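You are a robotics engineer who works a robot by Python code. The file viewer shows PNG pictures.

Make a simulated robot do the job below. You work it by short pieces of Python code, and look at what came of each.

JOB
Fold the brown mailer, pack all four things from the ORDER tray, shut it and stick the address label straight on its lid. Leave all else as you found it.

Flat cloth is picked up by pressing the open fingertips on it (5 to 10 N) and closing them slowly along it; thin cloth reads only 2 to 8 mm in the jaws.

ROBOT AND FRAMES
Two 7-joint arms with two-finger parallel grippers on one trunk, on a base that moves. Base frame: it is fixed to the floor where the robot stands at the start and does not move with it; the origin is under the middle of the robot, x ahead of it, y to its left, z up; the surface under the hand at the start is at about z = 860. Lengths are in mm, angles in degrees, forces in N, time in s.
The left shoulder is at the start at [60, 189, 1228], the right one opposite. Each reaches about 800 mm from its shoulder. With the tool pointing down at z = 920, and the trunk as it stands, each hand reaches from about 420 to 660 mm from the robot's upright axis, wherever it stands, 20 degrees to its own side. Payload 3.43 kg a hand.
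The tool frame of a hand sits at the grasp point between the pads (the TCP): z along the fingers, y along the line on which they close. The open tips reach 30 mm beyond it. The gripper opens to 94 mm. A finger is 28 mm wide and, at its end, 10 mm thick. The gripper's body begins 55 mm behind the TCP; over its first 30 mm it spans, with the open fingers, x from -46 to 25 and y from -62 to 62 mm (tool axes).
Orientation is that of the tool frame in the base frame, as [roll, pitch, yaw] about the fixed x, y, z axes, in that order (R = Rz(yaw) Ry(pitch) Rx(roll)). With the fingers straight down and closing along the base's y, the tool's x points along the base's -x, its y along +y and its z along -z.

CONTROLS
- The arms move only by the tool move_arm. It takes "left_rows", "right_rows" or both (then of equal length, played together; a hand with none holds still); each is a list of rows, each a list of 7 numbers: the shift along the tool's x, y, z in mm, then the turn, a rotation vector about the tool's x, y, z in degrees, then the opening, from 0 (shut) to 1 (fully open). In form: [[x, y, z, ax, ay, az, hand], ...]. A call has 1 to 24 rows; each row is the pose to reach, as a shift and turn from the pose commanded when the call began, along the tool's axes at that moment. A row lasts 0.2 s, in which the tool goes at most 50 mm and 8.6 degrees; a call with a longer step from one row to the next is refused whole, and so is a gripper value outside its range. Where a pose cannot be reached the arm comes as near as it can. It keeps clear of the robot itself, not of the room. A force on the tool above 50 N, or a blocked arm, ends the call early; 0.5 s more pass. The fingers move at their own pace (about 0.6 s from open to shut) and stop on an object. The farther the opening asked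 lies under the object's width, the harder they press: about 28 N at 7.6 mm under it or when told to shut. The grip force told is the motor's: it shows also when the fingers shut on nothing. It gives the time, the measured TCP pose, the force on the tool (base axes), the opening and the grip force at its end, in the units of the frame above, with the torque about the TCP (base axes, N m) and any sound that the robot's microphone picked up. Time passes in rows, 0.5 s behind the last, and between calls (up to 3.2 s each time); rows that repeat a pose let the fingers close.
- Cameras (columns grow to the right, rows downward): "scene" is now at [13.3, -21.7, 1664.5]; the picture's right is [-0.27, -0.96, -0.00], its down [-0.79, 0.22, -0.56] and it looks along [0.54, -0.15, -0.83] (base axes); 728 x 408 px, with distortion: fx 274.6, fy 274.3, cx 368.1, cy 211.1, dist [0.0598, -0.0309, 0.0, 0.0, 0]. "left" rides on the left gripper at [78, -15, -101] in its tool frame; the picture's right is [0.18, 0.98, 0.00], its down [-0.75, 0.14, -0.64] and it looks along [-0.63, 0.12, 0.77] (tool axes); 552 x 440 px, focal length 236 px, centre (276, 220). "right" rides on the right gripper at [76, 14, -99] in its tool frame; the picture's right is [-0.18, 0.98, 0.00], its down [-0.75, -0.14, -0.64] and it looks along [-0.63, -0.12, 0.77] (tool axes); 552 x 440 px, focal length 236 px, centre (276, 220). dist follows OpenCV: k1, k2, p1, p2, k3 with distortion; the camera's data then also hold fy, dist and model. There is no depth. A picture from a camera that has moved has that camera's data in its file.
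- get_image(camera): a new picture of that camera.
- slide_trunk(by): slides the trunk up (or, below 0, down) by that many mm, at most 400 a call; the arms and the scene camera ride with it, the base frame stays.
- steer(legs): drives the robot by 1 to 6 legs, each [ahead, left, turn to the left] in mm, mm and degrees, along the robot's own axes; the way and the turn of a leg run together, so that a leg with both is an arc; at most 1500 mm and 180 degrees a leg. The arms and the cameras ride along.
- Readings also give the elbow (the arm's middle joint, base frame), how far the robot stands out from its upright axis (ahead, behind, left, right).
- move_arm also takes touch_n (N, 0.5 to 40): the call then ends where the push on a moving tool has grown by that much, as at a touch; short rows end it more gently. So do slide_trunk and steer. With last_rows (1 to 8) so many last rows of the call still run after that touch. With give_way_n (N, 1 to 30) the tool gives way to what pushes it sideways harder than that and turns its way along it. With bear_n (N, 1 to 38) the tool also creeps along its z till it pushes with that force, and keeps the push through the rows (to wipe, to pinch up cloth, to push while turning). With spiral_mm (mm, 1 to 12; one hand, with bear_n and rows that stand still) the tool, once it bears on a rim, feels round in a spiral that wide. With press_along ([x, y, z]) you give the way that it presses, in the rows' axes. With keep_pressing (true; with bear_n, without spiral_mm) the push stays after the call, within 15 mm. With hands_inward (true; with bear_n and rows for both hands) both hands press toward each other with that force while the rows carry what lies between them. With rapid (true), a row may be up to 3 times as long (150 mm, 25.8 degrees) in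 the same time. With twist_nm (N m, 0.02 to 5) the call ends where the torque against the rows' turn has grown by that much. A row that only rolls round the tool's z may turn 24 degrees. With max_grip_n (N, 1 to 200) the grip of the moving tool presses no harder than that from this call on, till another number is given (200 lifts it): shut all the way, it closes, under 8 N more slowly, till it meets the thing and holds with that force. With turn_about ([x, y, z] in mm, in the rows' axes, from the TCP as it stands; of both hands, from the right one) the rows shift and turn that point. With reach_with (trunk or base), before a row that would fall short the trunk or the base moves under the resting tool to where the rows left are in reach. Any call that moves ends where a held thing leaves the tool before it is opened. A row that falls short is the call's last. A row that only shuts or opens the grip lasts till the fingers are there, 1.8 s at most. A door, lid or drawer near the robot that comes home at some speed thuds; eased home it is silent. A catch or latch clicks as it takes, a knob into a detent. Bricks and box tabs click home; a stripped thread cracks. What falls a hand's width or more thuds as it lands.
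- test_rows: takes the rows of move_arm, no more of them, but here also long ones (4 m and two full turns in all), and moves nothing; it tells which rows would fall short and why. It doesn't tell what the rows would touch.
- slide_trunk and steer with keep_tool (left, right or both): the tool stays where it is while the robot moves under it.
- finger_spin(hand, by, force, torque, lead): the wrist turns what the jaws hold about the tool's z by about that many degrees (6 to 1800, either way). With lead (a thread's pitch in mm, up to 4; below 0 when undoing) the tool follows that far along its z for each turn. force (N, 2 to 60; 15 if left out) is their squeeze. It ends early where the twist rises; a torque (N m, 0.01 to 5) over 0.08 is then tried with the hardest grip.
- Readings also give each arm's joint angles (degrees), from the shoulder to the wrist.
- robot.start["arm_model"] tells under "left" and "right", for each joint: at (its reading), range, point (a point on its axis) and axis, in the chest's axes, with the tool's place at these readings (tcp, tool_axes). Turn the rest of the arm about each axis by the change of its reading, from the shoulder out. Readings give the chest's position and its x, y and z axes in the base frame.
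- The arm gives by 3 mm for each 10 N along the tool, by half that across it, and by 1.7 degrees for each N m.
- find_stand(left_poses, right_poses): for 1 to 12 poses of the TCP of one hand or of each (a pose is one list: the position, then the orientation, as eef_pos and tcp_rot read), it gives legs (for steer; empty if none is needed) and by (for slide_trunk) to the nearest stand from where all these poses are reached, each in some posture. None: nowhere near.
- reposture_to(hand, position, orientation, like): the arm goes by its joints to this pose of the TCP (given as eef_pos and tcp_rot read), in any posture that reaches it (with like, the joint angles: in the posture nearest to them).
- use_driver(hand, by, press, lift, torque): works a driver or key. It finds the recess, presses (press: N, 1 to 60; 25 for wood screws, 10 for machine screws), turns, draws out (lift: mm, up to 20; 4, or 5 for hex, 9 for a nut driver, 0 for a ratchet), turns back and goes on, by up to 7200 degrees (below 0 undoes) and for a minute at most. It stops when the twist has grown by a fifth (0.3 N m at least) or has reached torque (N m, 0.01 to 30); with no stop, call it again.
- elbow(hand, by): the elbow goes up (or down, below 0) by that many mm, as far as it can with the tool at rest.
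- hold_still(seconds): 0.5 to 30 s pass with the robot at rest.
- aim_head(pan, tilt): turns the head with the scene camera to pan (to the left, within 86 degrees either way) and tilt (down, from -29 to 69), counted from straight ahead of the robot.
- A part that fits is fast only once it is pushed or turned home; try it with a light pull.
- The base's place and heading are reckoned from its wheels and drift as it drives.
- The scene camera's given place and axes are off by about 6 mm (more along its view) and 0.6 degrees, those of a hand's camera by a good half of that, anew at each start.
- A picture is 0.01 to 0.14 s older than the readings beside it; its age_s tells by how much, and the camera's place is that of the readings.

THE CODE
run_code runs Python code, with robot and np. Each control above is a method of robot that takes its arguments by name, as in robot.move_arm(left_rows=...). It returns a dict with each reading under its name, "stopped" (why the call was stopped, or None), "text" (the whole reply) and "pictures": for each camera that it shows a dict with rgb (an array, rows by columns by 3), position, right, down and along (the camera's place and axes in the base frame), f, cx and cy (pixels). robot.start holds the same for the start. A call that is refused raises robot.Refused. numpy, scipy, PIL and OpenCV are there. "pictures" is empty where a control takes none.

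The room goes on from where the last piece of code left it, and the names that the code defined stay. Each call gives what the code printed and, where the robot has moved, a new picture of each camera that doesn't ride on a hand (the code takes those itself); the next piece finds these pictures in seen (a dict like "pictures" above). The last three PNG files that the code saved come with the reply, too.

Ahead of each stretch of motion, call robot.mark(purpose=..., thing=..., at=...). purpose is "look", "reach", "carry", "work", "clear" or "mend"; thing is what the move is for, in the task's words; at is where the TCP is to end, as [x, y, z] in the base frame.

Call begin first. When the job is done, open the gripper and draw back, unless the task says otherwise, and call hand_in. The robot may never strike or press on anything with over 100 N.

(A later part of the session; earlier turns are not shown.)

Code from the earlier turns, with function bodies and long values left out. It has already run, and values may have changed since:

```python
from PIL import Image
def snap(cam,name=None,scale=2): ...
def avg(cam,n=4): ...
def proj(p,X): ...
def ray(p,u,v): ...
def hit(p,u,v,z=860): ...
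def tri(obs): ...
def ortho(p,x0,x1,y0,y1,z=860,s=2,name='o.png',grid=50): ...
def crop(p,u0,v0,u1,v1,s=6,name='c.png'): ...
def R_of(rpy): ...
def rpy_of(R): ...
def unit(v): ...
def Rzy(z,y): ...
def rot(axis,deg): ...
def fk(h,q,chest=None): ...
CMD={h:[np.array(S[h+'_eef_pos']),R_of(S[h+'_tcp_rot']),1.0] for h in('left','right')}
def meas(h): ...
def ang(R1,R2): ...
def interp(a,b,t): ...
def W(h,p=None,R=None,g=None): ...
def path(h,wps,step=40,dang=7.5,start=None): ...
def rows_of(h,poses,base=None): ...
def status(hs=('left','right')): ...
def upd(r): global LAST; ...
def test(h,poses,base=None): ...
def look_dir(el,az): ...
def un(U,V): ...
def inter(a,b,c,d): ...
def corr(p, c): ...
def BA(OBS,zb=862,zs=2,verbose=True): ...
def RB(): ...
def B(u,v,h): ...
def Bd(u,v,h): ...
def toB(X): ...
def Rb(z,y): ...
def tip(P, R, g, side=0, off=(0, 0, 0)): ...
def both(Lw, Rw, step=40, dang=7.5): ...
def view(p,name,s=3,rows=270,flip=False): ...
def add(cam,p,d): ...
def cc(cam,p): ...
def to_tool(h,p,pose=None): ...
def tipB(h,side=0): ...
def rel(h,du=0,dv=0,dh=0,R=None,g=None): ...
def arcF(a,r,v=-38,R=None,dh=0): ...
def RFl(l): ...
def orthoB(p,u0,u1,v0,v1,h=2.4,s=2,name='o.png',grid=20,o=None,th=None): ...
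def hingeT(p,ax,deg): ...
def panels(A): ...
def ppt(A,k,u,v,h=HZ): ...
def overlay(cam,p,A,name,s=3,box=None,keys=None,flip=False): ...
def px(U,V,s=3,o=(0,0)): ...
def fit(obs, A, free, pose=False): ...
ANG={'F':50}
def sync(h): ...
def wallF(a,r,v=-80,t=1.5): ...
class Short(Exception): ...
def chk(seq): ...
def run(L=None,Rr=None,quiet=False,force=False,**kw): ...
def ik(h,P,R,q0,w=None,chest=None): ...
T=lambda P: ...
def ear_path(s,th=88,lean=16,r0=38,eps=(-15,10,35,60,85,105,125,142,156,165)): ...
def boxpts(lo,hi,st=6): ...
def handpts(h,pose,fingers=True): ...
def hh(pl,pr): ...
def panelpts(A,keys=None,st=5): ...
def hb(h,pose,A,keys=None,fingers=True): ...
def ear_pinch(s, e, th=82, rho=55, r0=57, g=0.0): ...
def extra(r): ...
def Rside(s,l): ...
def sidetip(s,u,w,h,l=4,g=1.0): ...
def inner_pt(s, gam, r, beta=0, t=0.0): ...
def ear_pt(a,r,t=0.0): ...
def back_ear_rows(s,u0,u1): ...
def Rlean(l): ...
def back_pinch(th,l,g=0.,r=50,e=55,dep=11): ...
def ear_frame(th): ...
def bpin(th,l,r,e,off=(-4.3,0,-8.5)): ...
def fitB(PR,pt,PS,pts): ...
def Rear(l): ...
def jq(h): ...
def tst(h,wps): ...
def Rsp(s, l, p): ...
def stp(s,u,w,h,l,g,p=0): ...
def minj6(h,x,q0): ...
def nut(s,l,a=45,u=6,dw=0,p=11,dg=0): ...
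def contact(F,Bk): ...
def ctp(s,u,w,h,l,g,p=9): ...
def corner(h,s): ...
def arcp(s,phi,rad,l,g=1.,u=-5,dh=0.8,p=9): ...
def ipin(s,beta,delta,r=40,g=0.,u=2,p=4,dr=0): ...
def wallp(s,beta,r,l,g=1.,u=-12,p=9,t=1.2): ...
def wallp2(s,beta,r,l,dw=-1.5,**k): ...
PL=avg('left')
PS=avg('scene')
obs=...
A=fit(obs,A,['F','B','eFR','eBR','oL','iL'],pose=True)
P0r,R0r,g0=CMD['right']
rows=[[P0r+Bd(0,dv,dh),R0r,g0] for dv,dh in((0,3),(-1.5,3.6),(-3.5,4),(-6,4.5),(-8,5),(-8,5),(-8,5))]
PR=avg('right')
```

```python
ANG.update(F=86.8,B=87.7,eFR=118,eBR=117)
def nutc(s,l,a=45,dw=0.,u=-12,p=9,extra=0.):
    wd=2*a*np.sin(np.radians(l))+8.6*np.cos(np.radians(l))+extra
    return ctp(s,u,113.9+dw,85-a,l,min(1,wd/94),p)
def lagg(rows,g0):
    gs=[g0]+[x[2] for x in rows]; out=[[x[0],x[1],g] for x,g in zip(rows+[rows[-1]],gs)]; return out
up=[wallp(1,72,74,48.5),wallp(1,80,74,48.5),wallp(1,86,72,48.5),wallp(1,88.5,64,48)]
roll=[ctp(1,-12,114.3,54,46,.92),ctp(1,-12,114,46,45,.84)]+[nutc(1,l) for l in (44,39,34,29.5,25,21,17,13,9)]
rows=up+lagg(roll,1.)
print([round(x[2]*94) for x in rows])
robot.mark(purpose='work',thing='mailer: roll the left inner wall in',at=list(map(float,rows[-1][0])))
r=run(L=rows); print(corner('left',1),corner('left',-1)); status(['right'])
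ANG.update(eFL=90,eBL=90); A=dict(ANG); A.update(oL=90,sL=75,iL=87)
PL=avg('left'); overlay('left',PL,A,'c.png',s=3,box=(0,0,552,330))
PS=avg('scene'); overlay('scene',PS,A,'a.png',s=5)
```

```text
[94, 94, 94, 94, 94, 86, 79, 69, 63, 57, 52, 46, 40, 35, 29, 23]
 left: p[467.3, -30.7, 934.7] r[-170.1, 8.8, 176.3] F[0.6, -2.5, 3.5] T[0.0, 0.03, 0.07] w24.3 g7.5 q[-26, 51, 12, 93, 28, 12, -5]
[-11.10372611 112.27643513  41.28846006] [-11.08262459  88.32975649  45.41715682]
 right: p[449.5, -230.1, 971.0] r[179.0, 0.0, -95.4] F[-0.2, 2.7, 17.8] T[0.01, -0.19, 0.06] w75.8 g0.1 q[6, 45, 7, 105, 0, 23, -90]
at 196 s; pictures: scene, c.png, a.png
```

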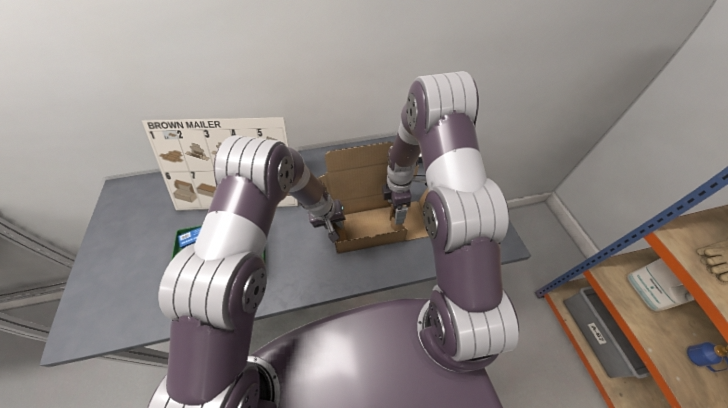

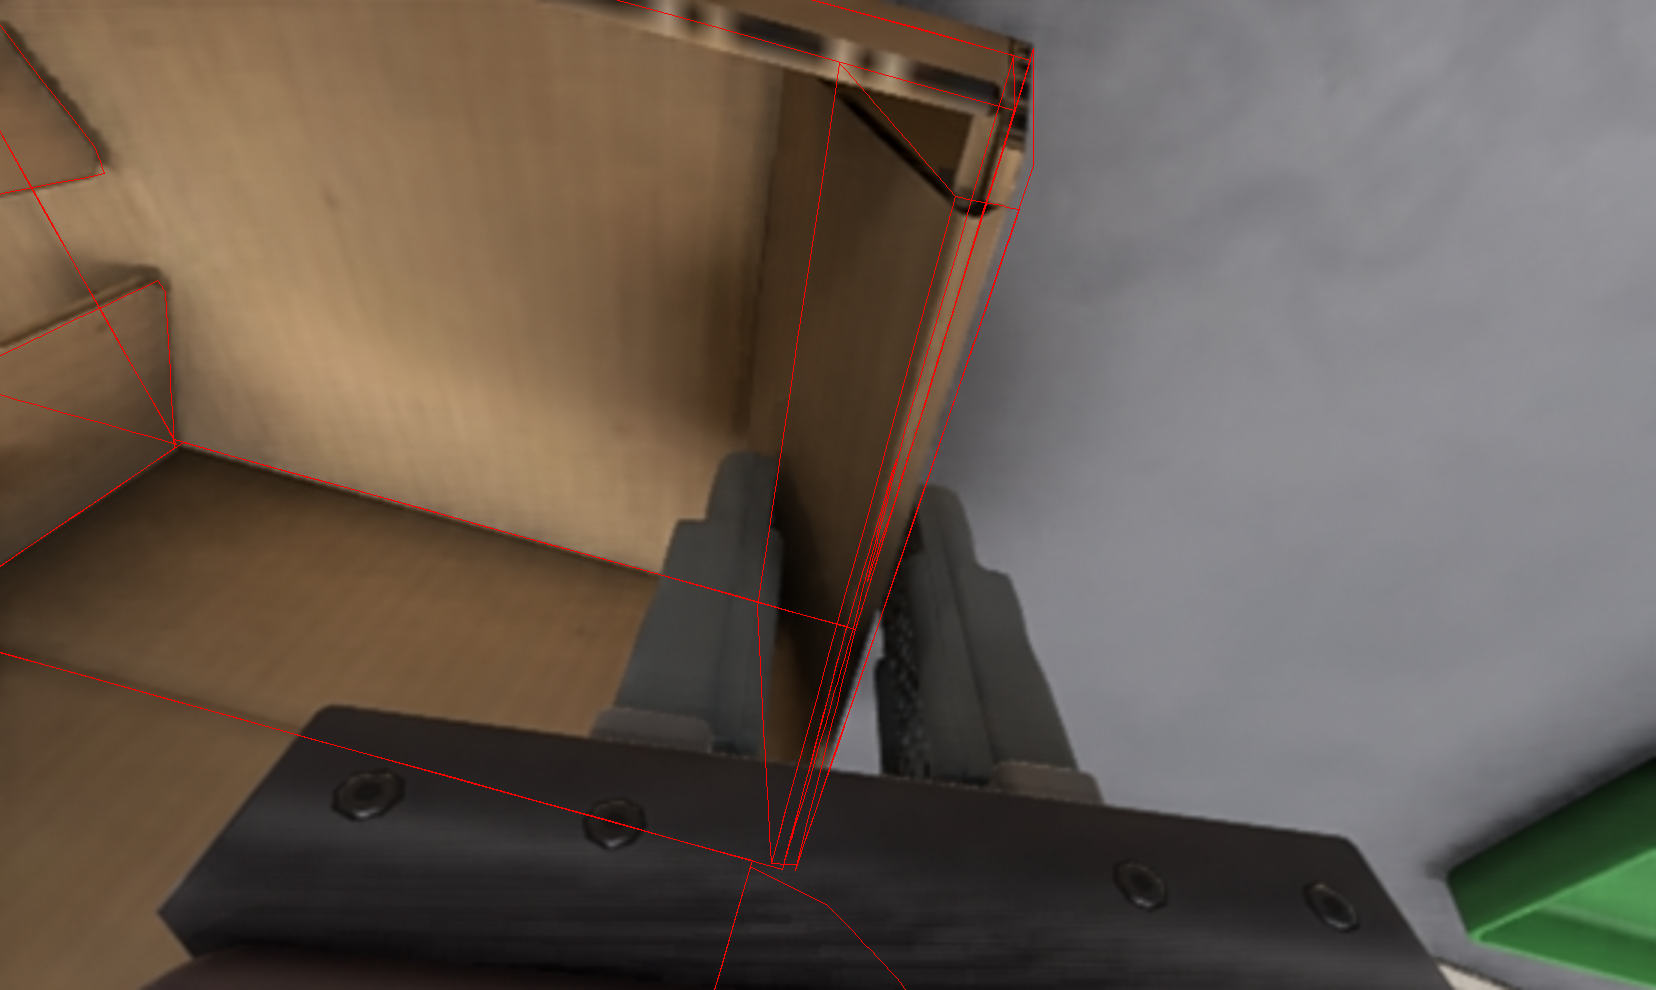

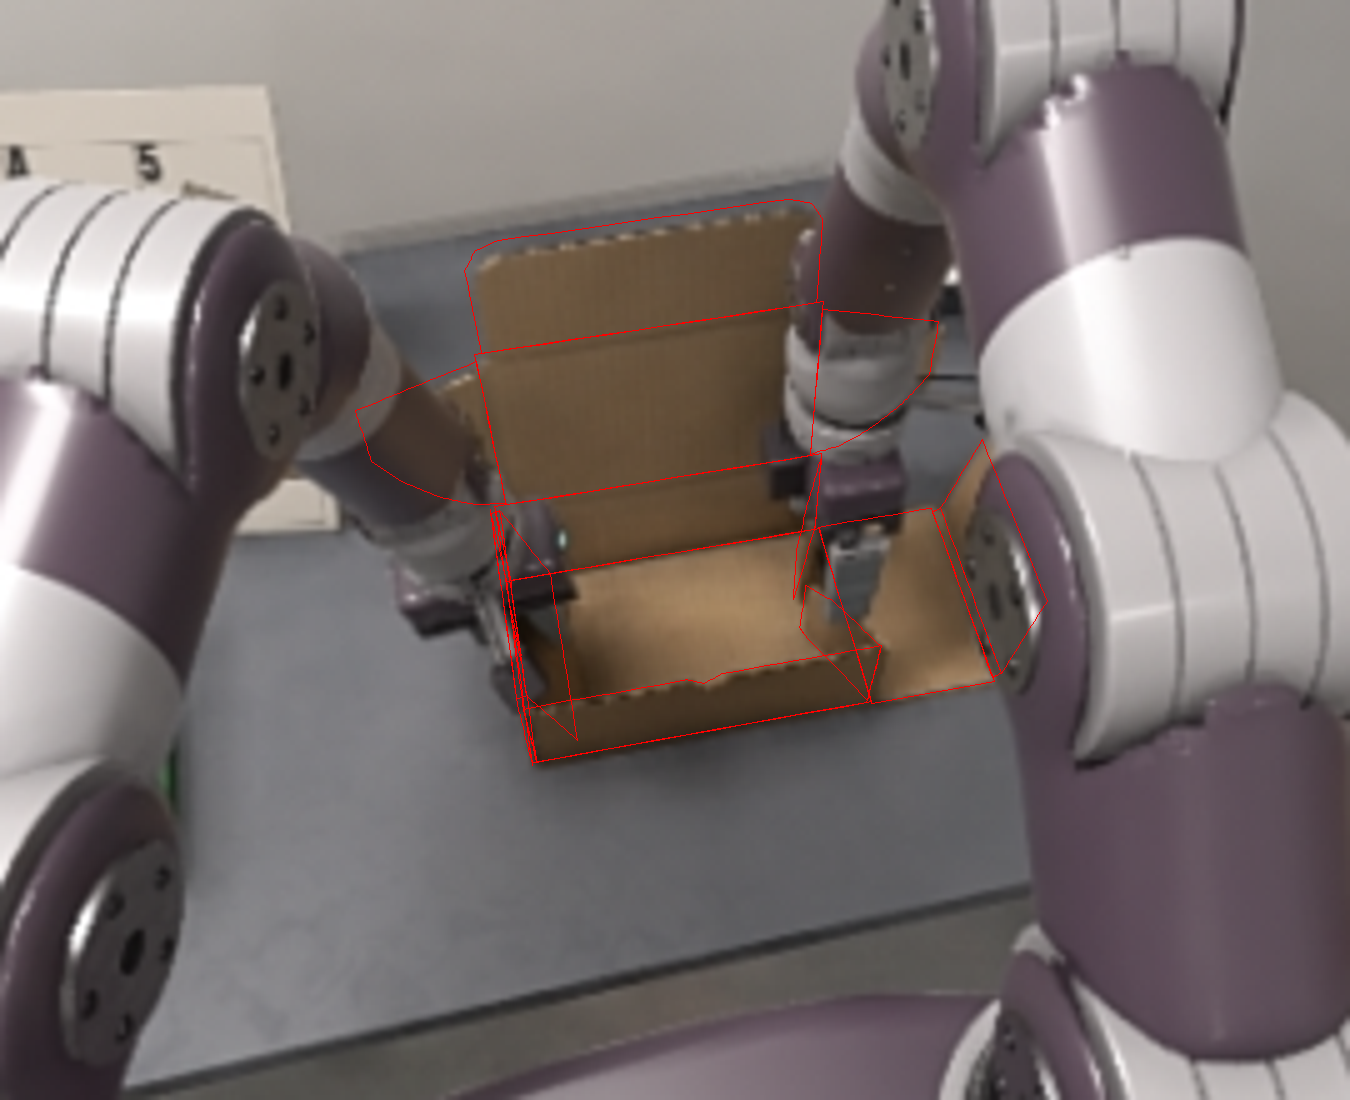

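```python
def dpin(s,h,g=0.,w=110.4,u=2,p=9,l=0): return tip(B(u,s*w,h),Rsp(s,l,p),g)
rows=[nutc(1,6,46,dw=1.3,extra=1.5),nutc(1,3,47,dw=2,extra=2.5),dpin(1,39,.12),dpin(1,38.5,.06),dpin(1,38.5,0),dpin(1,38.5,0)]
rows=lagg(rows,CMD['left'][2])
print([round(x[2]*94) for x in rows],[toB(x[0]).round(1) for x in rows])
robot.mark(purpose='work',thing='mailer: press the left inner wall home',at=list(map(float,rows[-1][0])))
r=run(L=rows); print(r['text'][-600:]); print(corner('left',1),corner('left',-1)); status(['right'])
A.update(oL=90,sL=90,iL=90)
PL=avg('left'); overlay('left',PL,A,'c.png',s=3,box=(0,0,552,330))
PR=avg('right'); overlay('right',PR,A,'b.png',s=3,box=(0,0,552,330))
```

```text
[23, 20, 16, 11, 6, 0, 0] [array([ -2.9, 108.7,  71.7]), array([ -2.9, 109.6,  70.2]), array([ -2.7, 110.4,  68.6]), array([ -2.7, 110.4,  68.1]), array([ -2.7, 110.4,  68.1]), array([ -2.7, 110.4,  68.1]), array([ -2.7, 110.4,  68.1])]
  left off by [-1.  -2.2  3.8] mm, 0.9 deg
 left: p[465.8, -28.1, 931.9] r[-179.2, 9.4, 175.1] F[-1.9, 0.4, 7.0] T[-0.15, -0.21, 0.25] w13.5 g22.2 q[-30, 56, 6, 94, -12, 16, 36]
, 1.65, 16.65]
right_still pressing with: 17
right_torque: [-0.02, -0.19, 0.05]
right_gripper_width: 75.6
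right_finger_force: 0.0
right_joint angles: [6.0, 45.5, 7.1, 105.1, -0.5, 23.2, -90.1]
right_elbow: [319.3, -216.0, 1413.3]
left joints allow a turn about the tool's z of: [200.0, -130.0]
trunk travel left (down, up): [-805.0, 185.0]
robot x, y, heading: [0.9, 1.8, -0.2]
stands out: [504.0, 230.0, 278.0, 333.0]
chest position: [-0.2, -0.0, 1232.8]
chest axes: [[1.0, 0.0, 0.0001], [0.0, 1.0, -0.0002], [-0.0001, 0.0002, 1.0]]
head pan, tilt: [-15.7, 55.6]
stops so far: 1, the hardest at 52 N
[-12.59695488 114.43808256  39.92617748] [-12.53822764 100.93949113  40.11213591]
 right: p[449.6, -229.9, 971.0] r[179.1, -0.1, -95.5] F[0.6, 1.3, 16.2] T[-0.02, -0.19, 0.05] w75.6 g0.0 q[6, 46, 7, 105, 0, 23, -90]
at 198 s; pictures: scene, c.png, b.png
```

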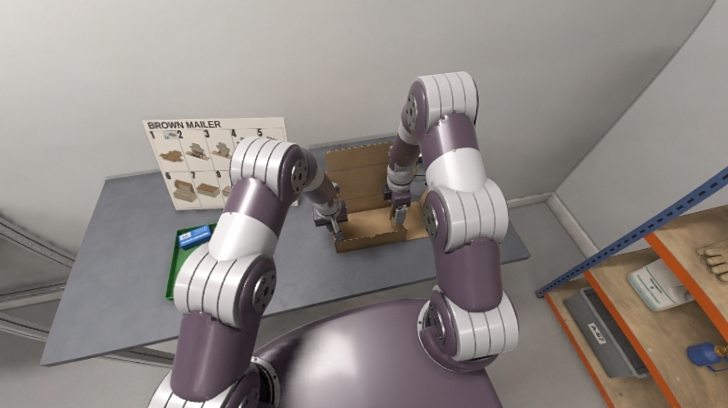

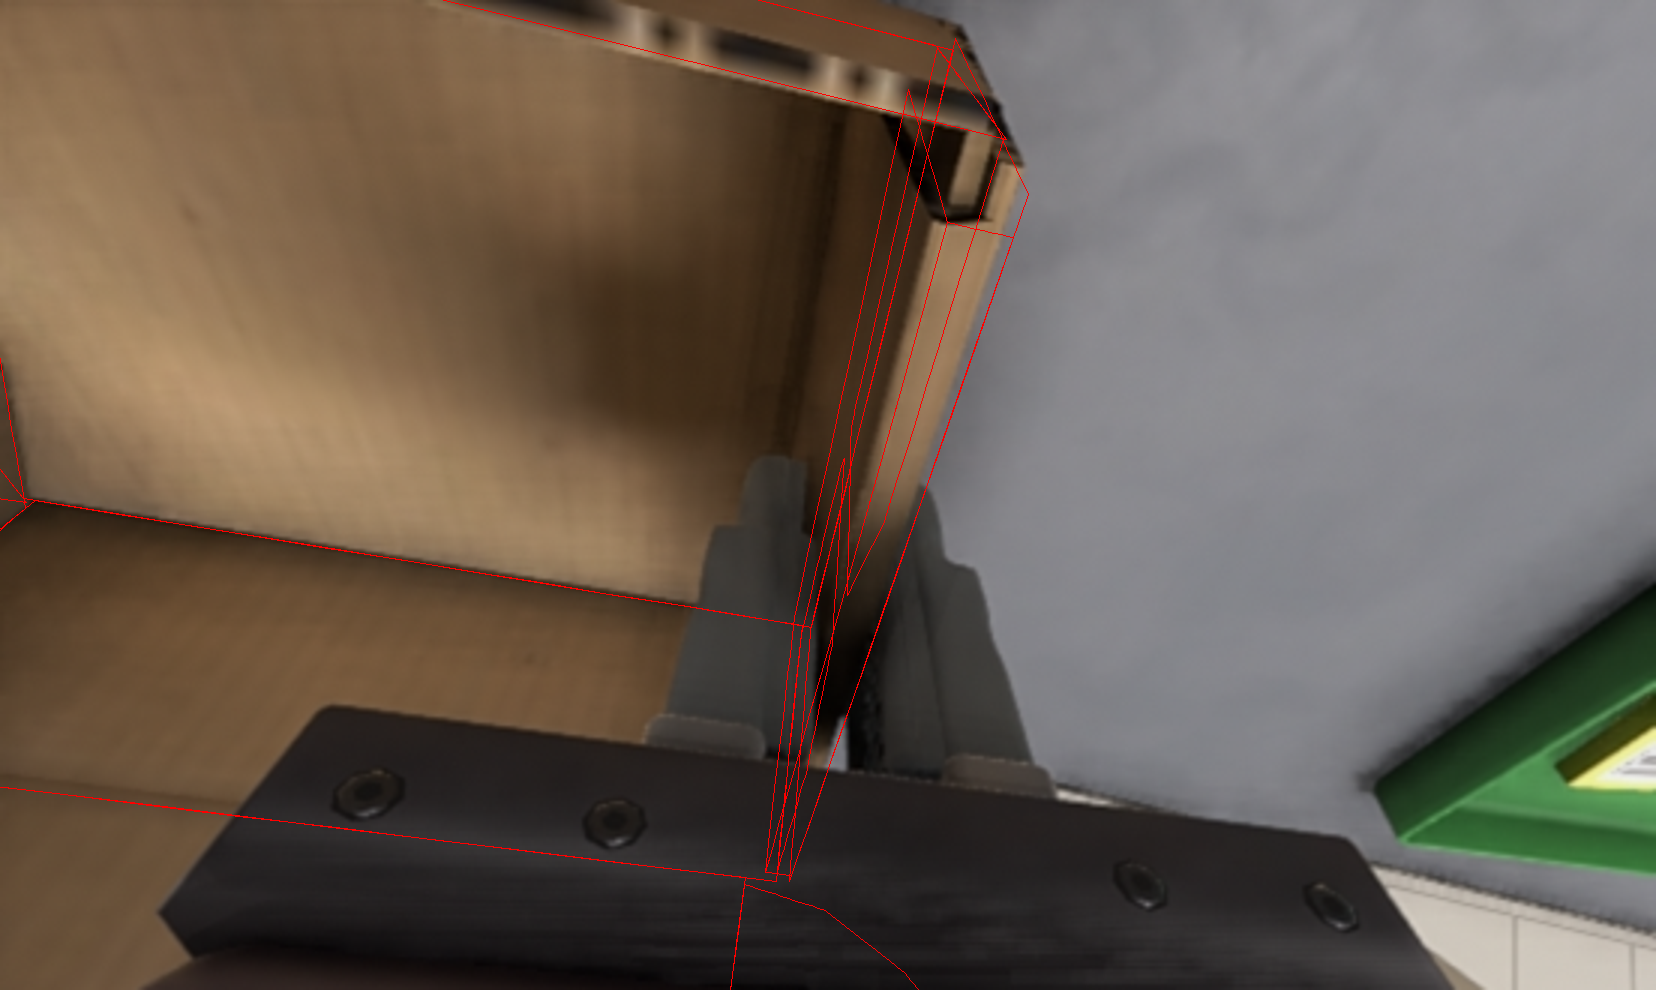

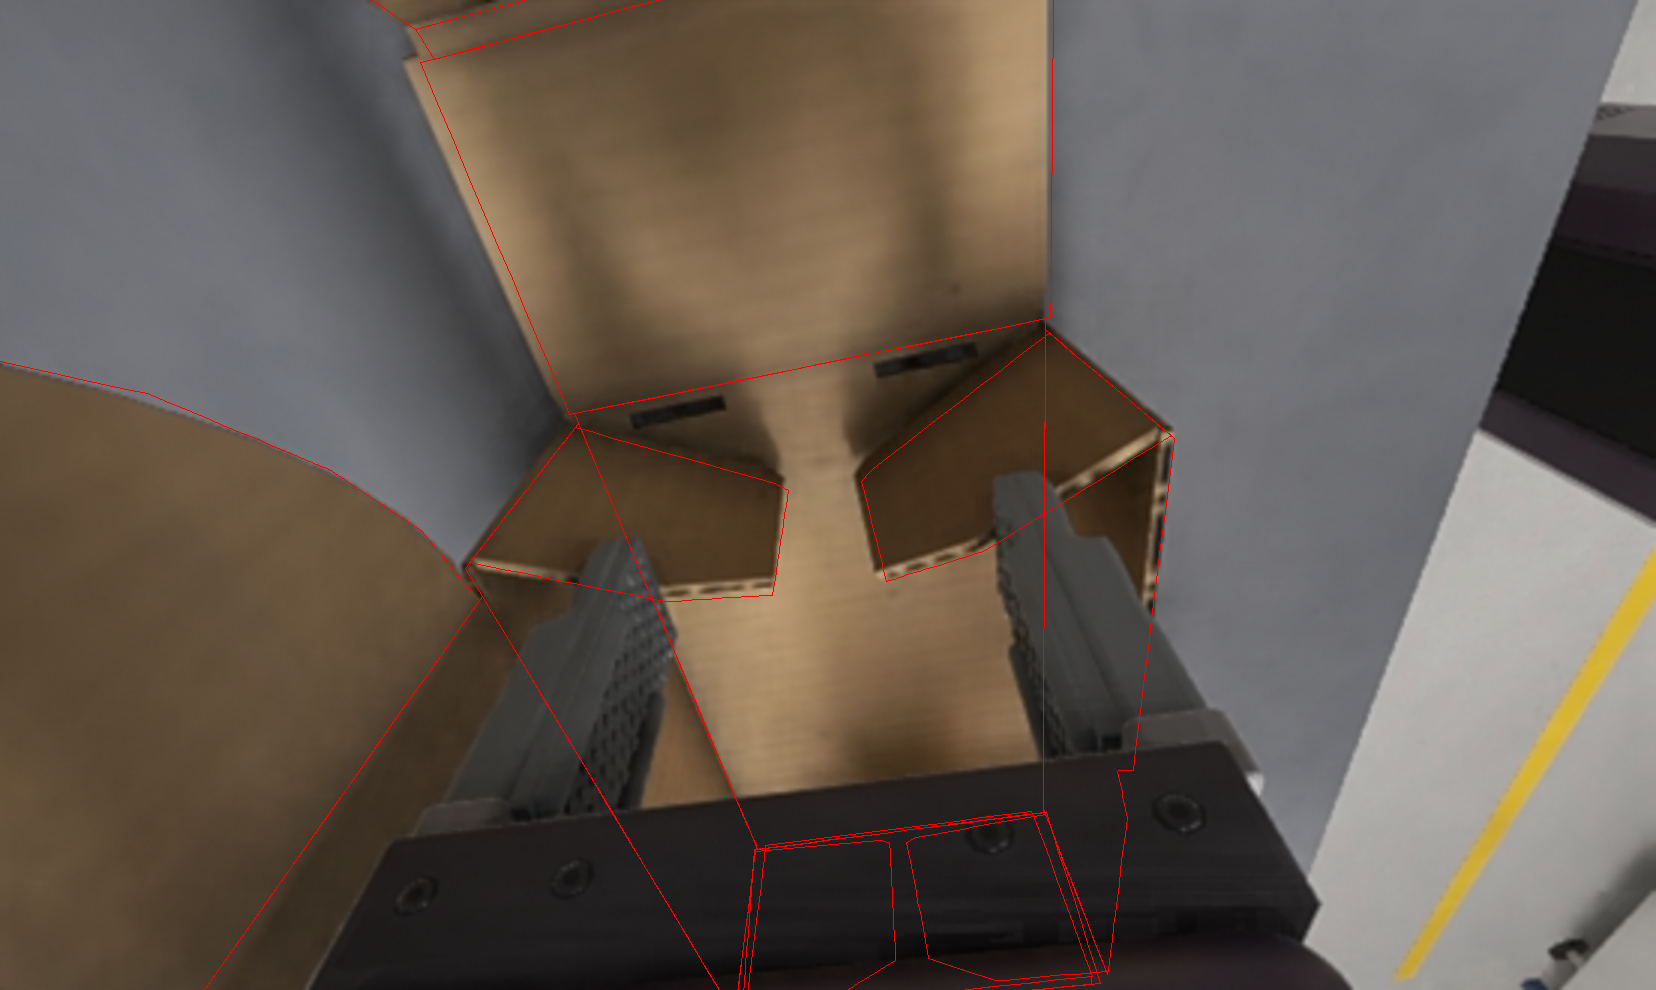

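```python
def itp(s,w,h,l,wd,u=2,p=9): return tip(B(u,s*w,h),Rsp(s,l,p),wd/94,-s)   # inner finger's pad edge
rows=[itp(1,101,40,0,18),itp(1,100,32,-1,18),itp(1,100,22,-2.5,18),itp(1,101.5,14,-4,18),itp(1,104.5,12,-5.5,18),itp(1,107,12,-6.5,18),itp(1,108.5,12,-7,18)]
print(round(hh(rows[-1],CMD['right'])),[round(float(hb('left',x,A,['lid','dL','B','F','sL'],fingers=False)),1) for x in rows])
r=run(L=rows); print(tipB('left',1),tipB('left',-1)); status(['right'])
print([l for l in r['text'].split('\n') if 'sound' in l or 'click' in l])
PL=avg('left'); overlay('left',PL,A,'c.png',s=3,box=(0,0,552,330))
```

```text
76 [35.1, 27.2, 17.6, 9.9, 8.2, 7.7, 7.5]
  left off by [ 1.4 -4.9  3.3] mm, 1.5 deg
 left: p[468.2, -27.6, 905.8] r[174.4, 9.0, 174.0] F[0.0, -6.5, 4.9] T[-0.35, 0.02, 0.08] w19.5 g4.1 q[-32, 60, 8, 88, -26, 20, 51]
[  3.36612633 121.45860654  17.25048457] [  3.41988796 102.04946389  15.37104547]
 right: p[449.5, -230.1, 971.0] r[179.0, 0.0, -95.4] F[-0.2, 3.6, 17.8] T[0.06, -0.26, 0.08] w75.6 g0.0 q[6, 45, 7, 105, 0, 23, -90]
[]
at 200 s; pictures: scene, c.png
```

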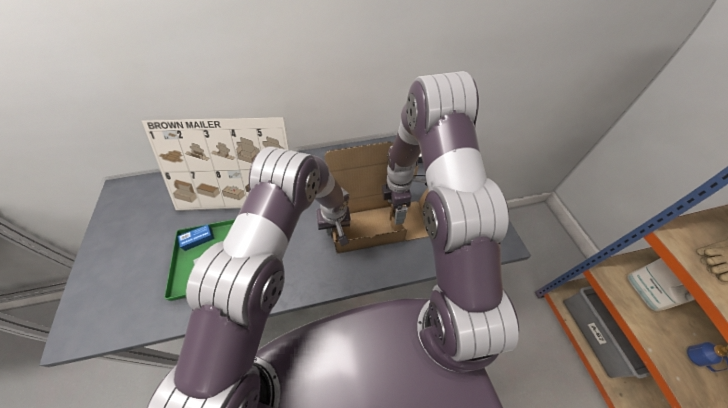

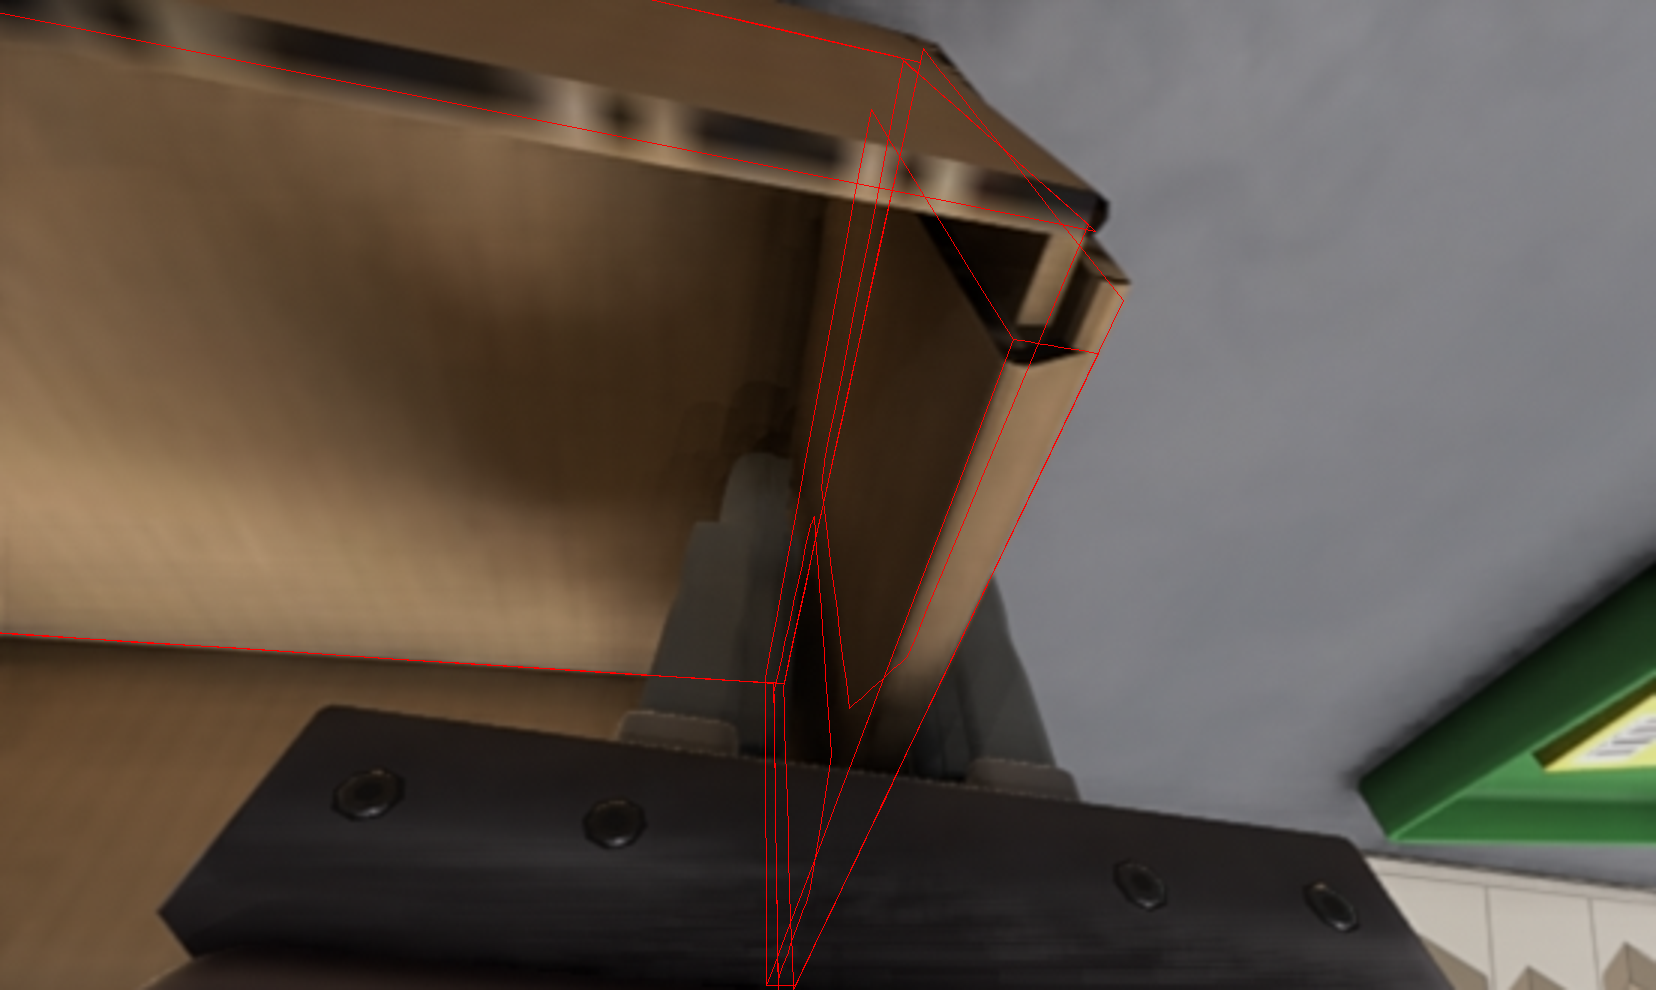

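```python
rows=[dpin(1,11,.19,w=112.5,l=-4.5),dpin(1,9.5,.19,w=110.5,l=-1.5),dpin(1,9.5,.1,w=110,l=0),dpin(1,10,0,w=110.4),dpin(1,11.5,0,w=110.8),dpin(1,13,0,w=111),dpin(1,13,0,w=111)]
r=run(L=rows); print(tipB('left',1),tipB('left',-1)); status(['right'])
print([l for l in r['text'].split('\n') if 'sound' in l or 'click' in l])
PL=avg('left'); overlay('left',PL,A,'c.png',s=3,box=(0,0,552,330))
```

```text
left: p[467.2, -28.7, 902.7] r[179.6, 9.2, 174.9] F[-0.5, -3.0, -3.8] T[0.49, -0.2, 0.07] w12.3 g27.5 q[-30, 60, 8, 91, -16, 14, 40]
[  2.56087629 114.07241911  13.12901617] [  2.61323275 101.77282263  13.04425127]
 right: p[449.6, -230.6, 971.1] r[179.0, -0.1, -95.6] F[-0.2, 1.3, 17.6] T[-0.03, -0.22, -0.04] w76.1 g0.0 q[6, 45, 7, 105, 0, 23, -90]
[]
at 202 s; pictures: scene, c.png
```

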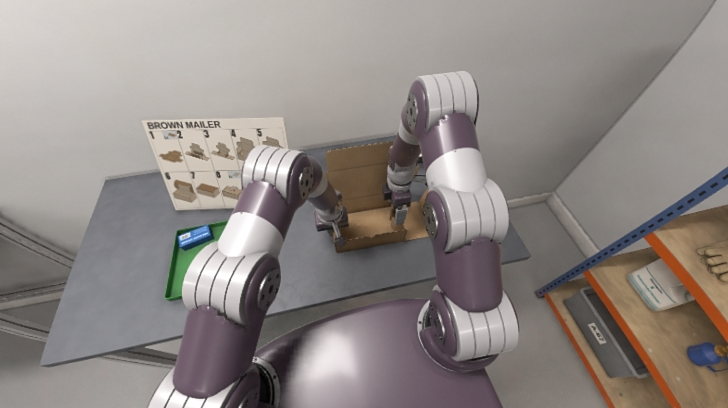

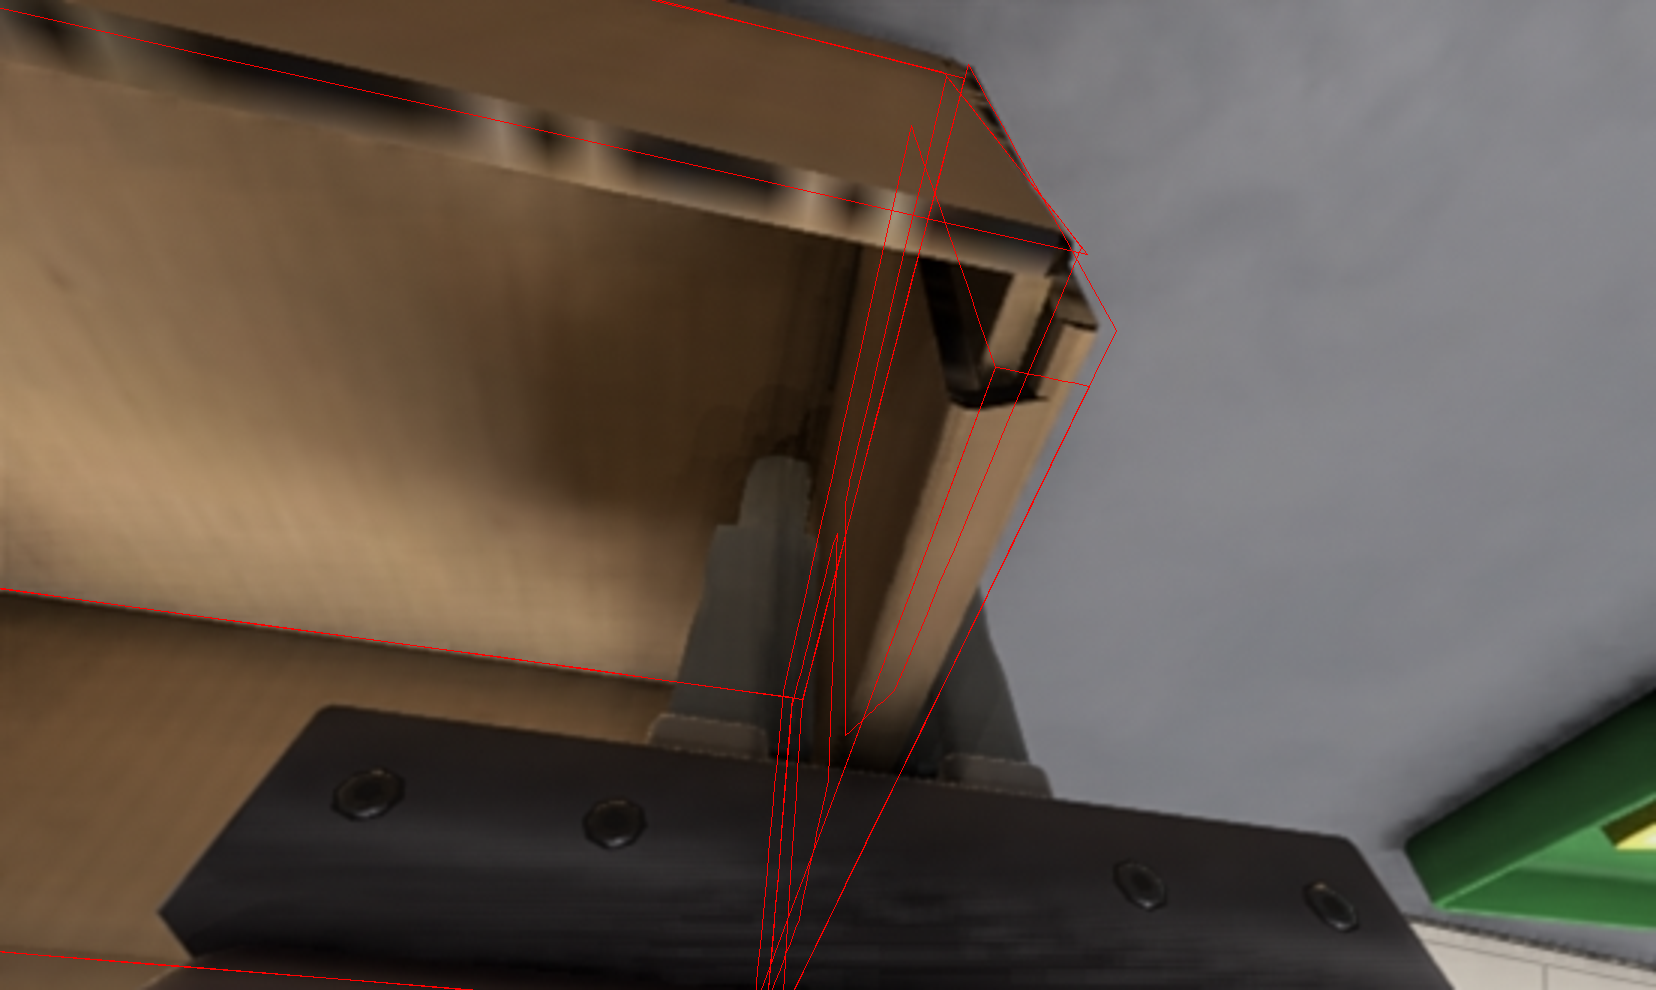

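```python
rows=[dpin(1,13,0,w=112.5),dpin(1,13,0,w=114),dpin(1,12,0,w=114.5),dpin(1,9.5,0,w=114.5),dpin(1,7,0,w=114.5),dpin(1,6,0,w=114.5)]
r=run(L=rows); print(tipB('left',1),tipB('left',-1)); status(['right'])
print([l for l in r['text'].split('\n') if 'sound' in l or 'click' in l])
PL=avg('left'); overlay('left',PL,A,'c.png',s=3,box=(0,0,552,330))
```

```text
left off by [ 1.1 -2.   5.2] mm, 0.2 deg
 left: p[468.2, -24.0, 900.8] r[-180.0, 9.2, 174.8] F[0.4, -8.1, 9.4] T[0.45, 0.47, 0.06] w12.3 g28.2 q[-29, 60, 8, 90, -15, 14, 39]
[  3.14252138 118.62688689  11.18591205] [  3.15968244 106.32689886  11.18591205]
 right: p[449.5, -230.1, 971.1] r[178.9, 0.0, -95.3] F[-0.9, 3.5, 17.0] T[0.11, -0.24, 0.13] w75.3 g0.1 q[6, 46, 7, 105, 0, 23, -91]
[]
at 204 s; pictures: scene, c.png
```

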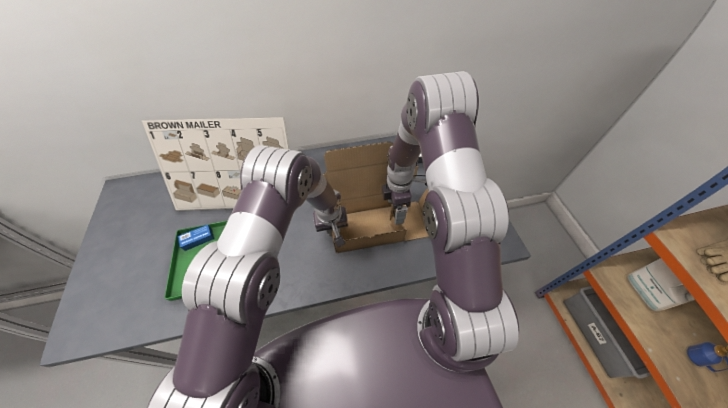

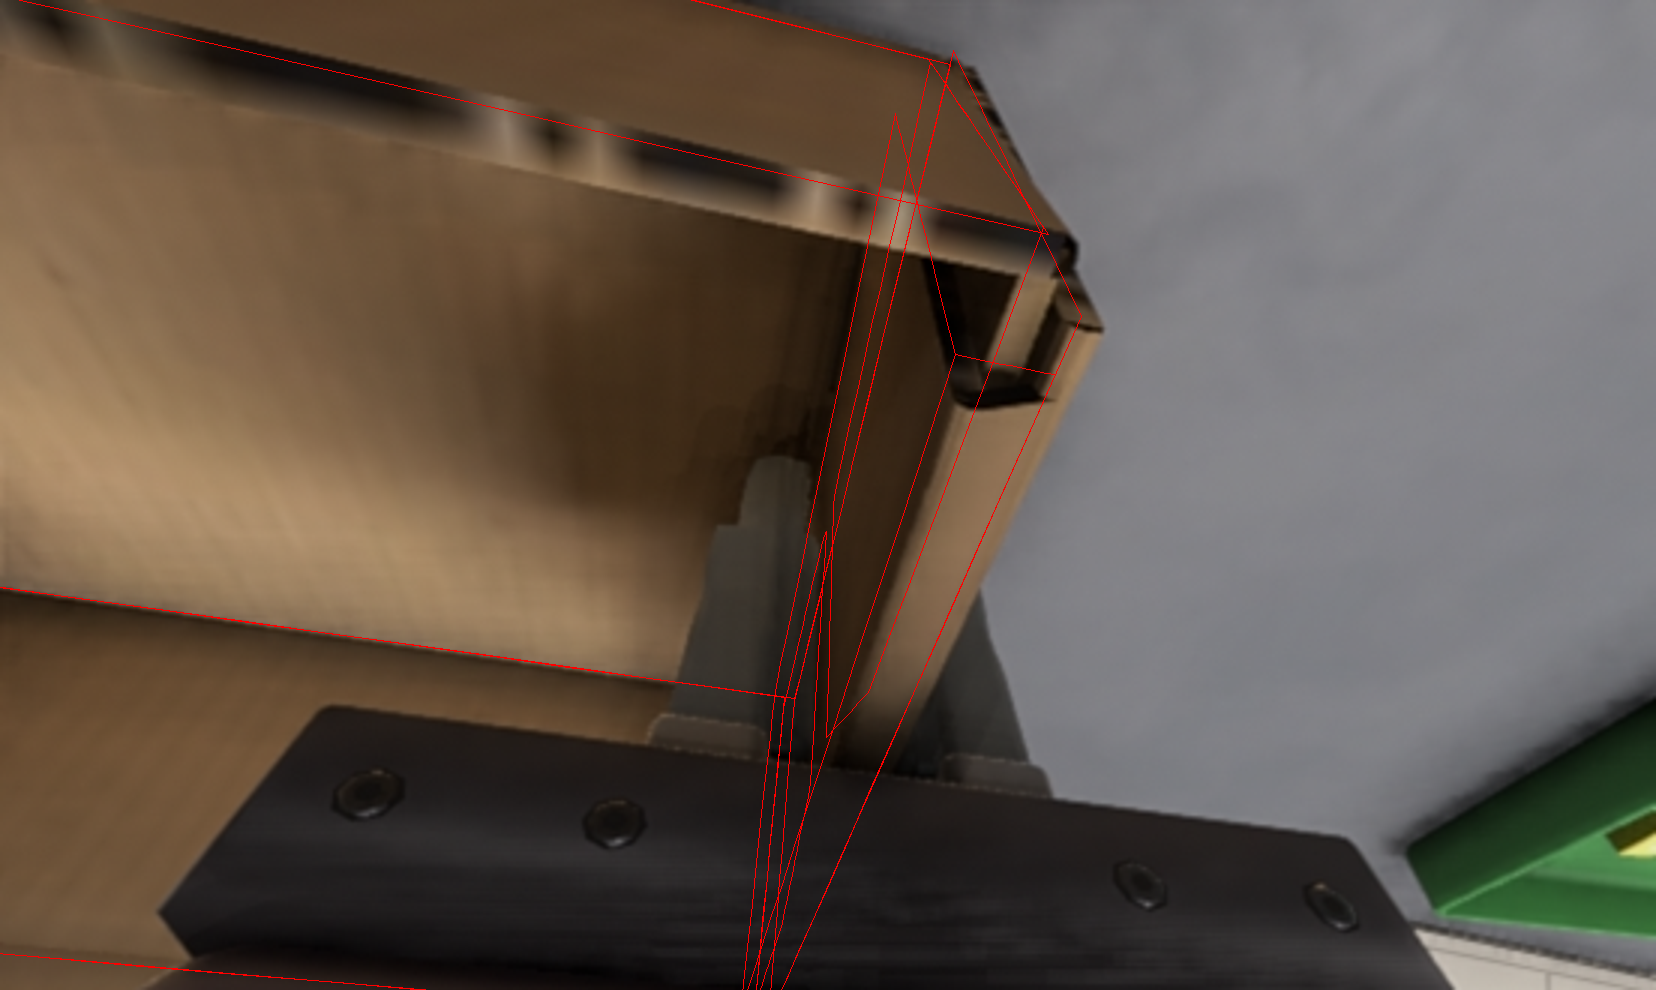

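```python
def zoom(p,box,s,name,top=255,gam=0.7):
    im=Image.fromarray(p['rgb'][box[1]:box[3],box[0]:box[2]]); im=im.resize((im.width*s,im.height*s),Image.BICUBIC); im=im.point(lambda x:min(255,int(255*(x/top)**gam))); im.save(name); return im
PL=avg('left',12)
zoom(PL,(240,10,380,170),9,'c.png',110,.8)
PS=avg('scene',12); zoom(PS,(315,200,375,260),18,'a.png',170,.8)
print(r['text'])
```

```text
t: 203.7
left_eef_pos: [468.2, -24.0, 900.8]
left_tcp_rot: [-180.0, 9.2, 174.8]
left_contact_force: [0.4, -8.1, 9.4]
left_torque: [0.45, 0.47, 0.06]
left_gripper_width: 12.3
left_finger_force: 28.2
left_joint angles: [-29.4, 59.8, 7.7, 90.4, -15.3, 14.1, 38.9]
left_elbow: [320.4, 43.7, 1340.5]
right_eef_pos: [449.5, -230.1, 971.1]
right_tcp_rot: [178.9, 0.0, -95.3]
right_contact_force: [-0.9, 3.5, 17.0]
right_still pressing with: 17
right_torque: [0.11, -0.24, 0.13]
right_gripper_width: 75.3
right_finger_force: 0.1
right_joint angles: [6.0, 45.5, 7.1, 105.2, -0.1, 23.3, -90.6]
right_elbow: [317.5, -215.1, 1414.3]
left joints allow a turn about the tool's z of: [210.0, -130.0]
trunk travel left (down, up): [-805.0, 185.0]
robot x, y, heading: [0.9, 1.8, -0.2]
stands out: [505.0, 230.0, 277.0, 334.0]
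chest position: [0.7, -1.2, 1232.7]
chest axes: [[1.0, 0.0001, 0.0], [-0.0001, 1.0, 0.0006], [0.0, -0.0006, 1.0]]
head pan, tilt: [-15.7, 55.6]
stops so far: 1, the hardest at 52 N
at 204 s; pictures: c.png, a.png
```

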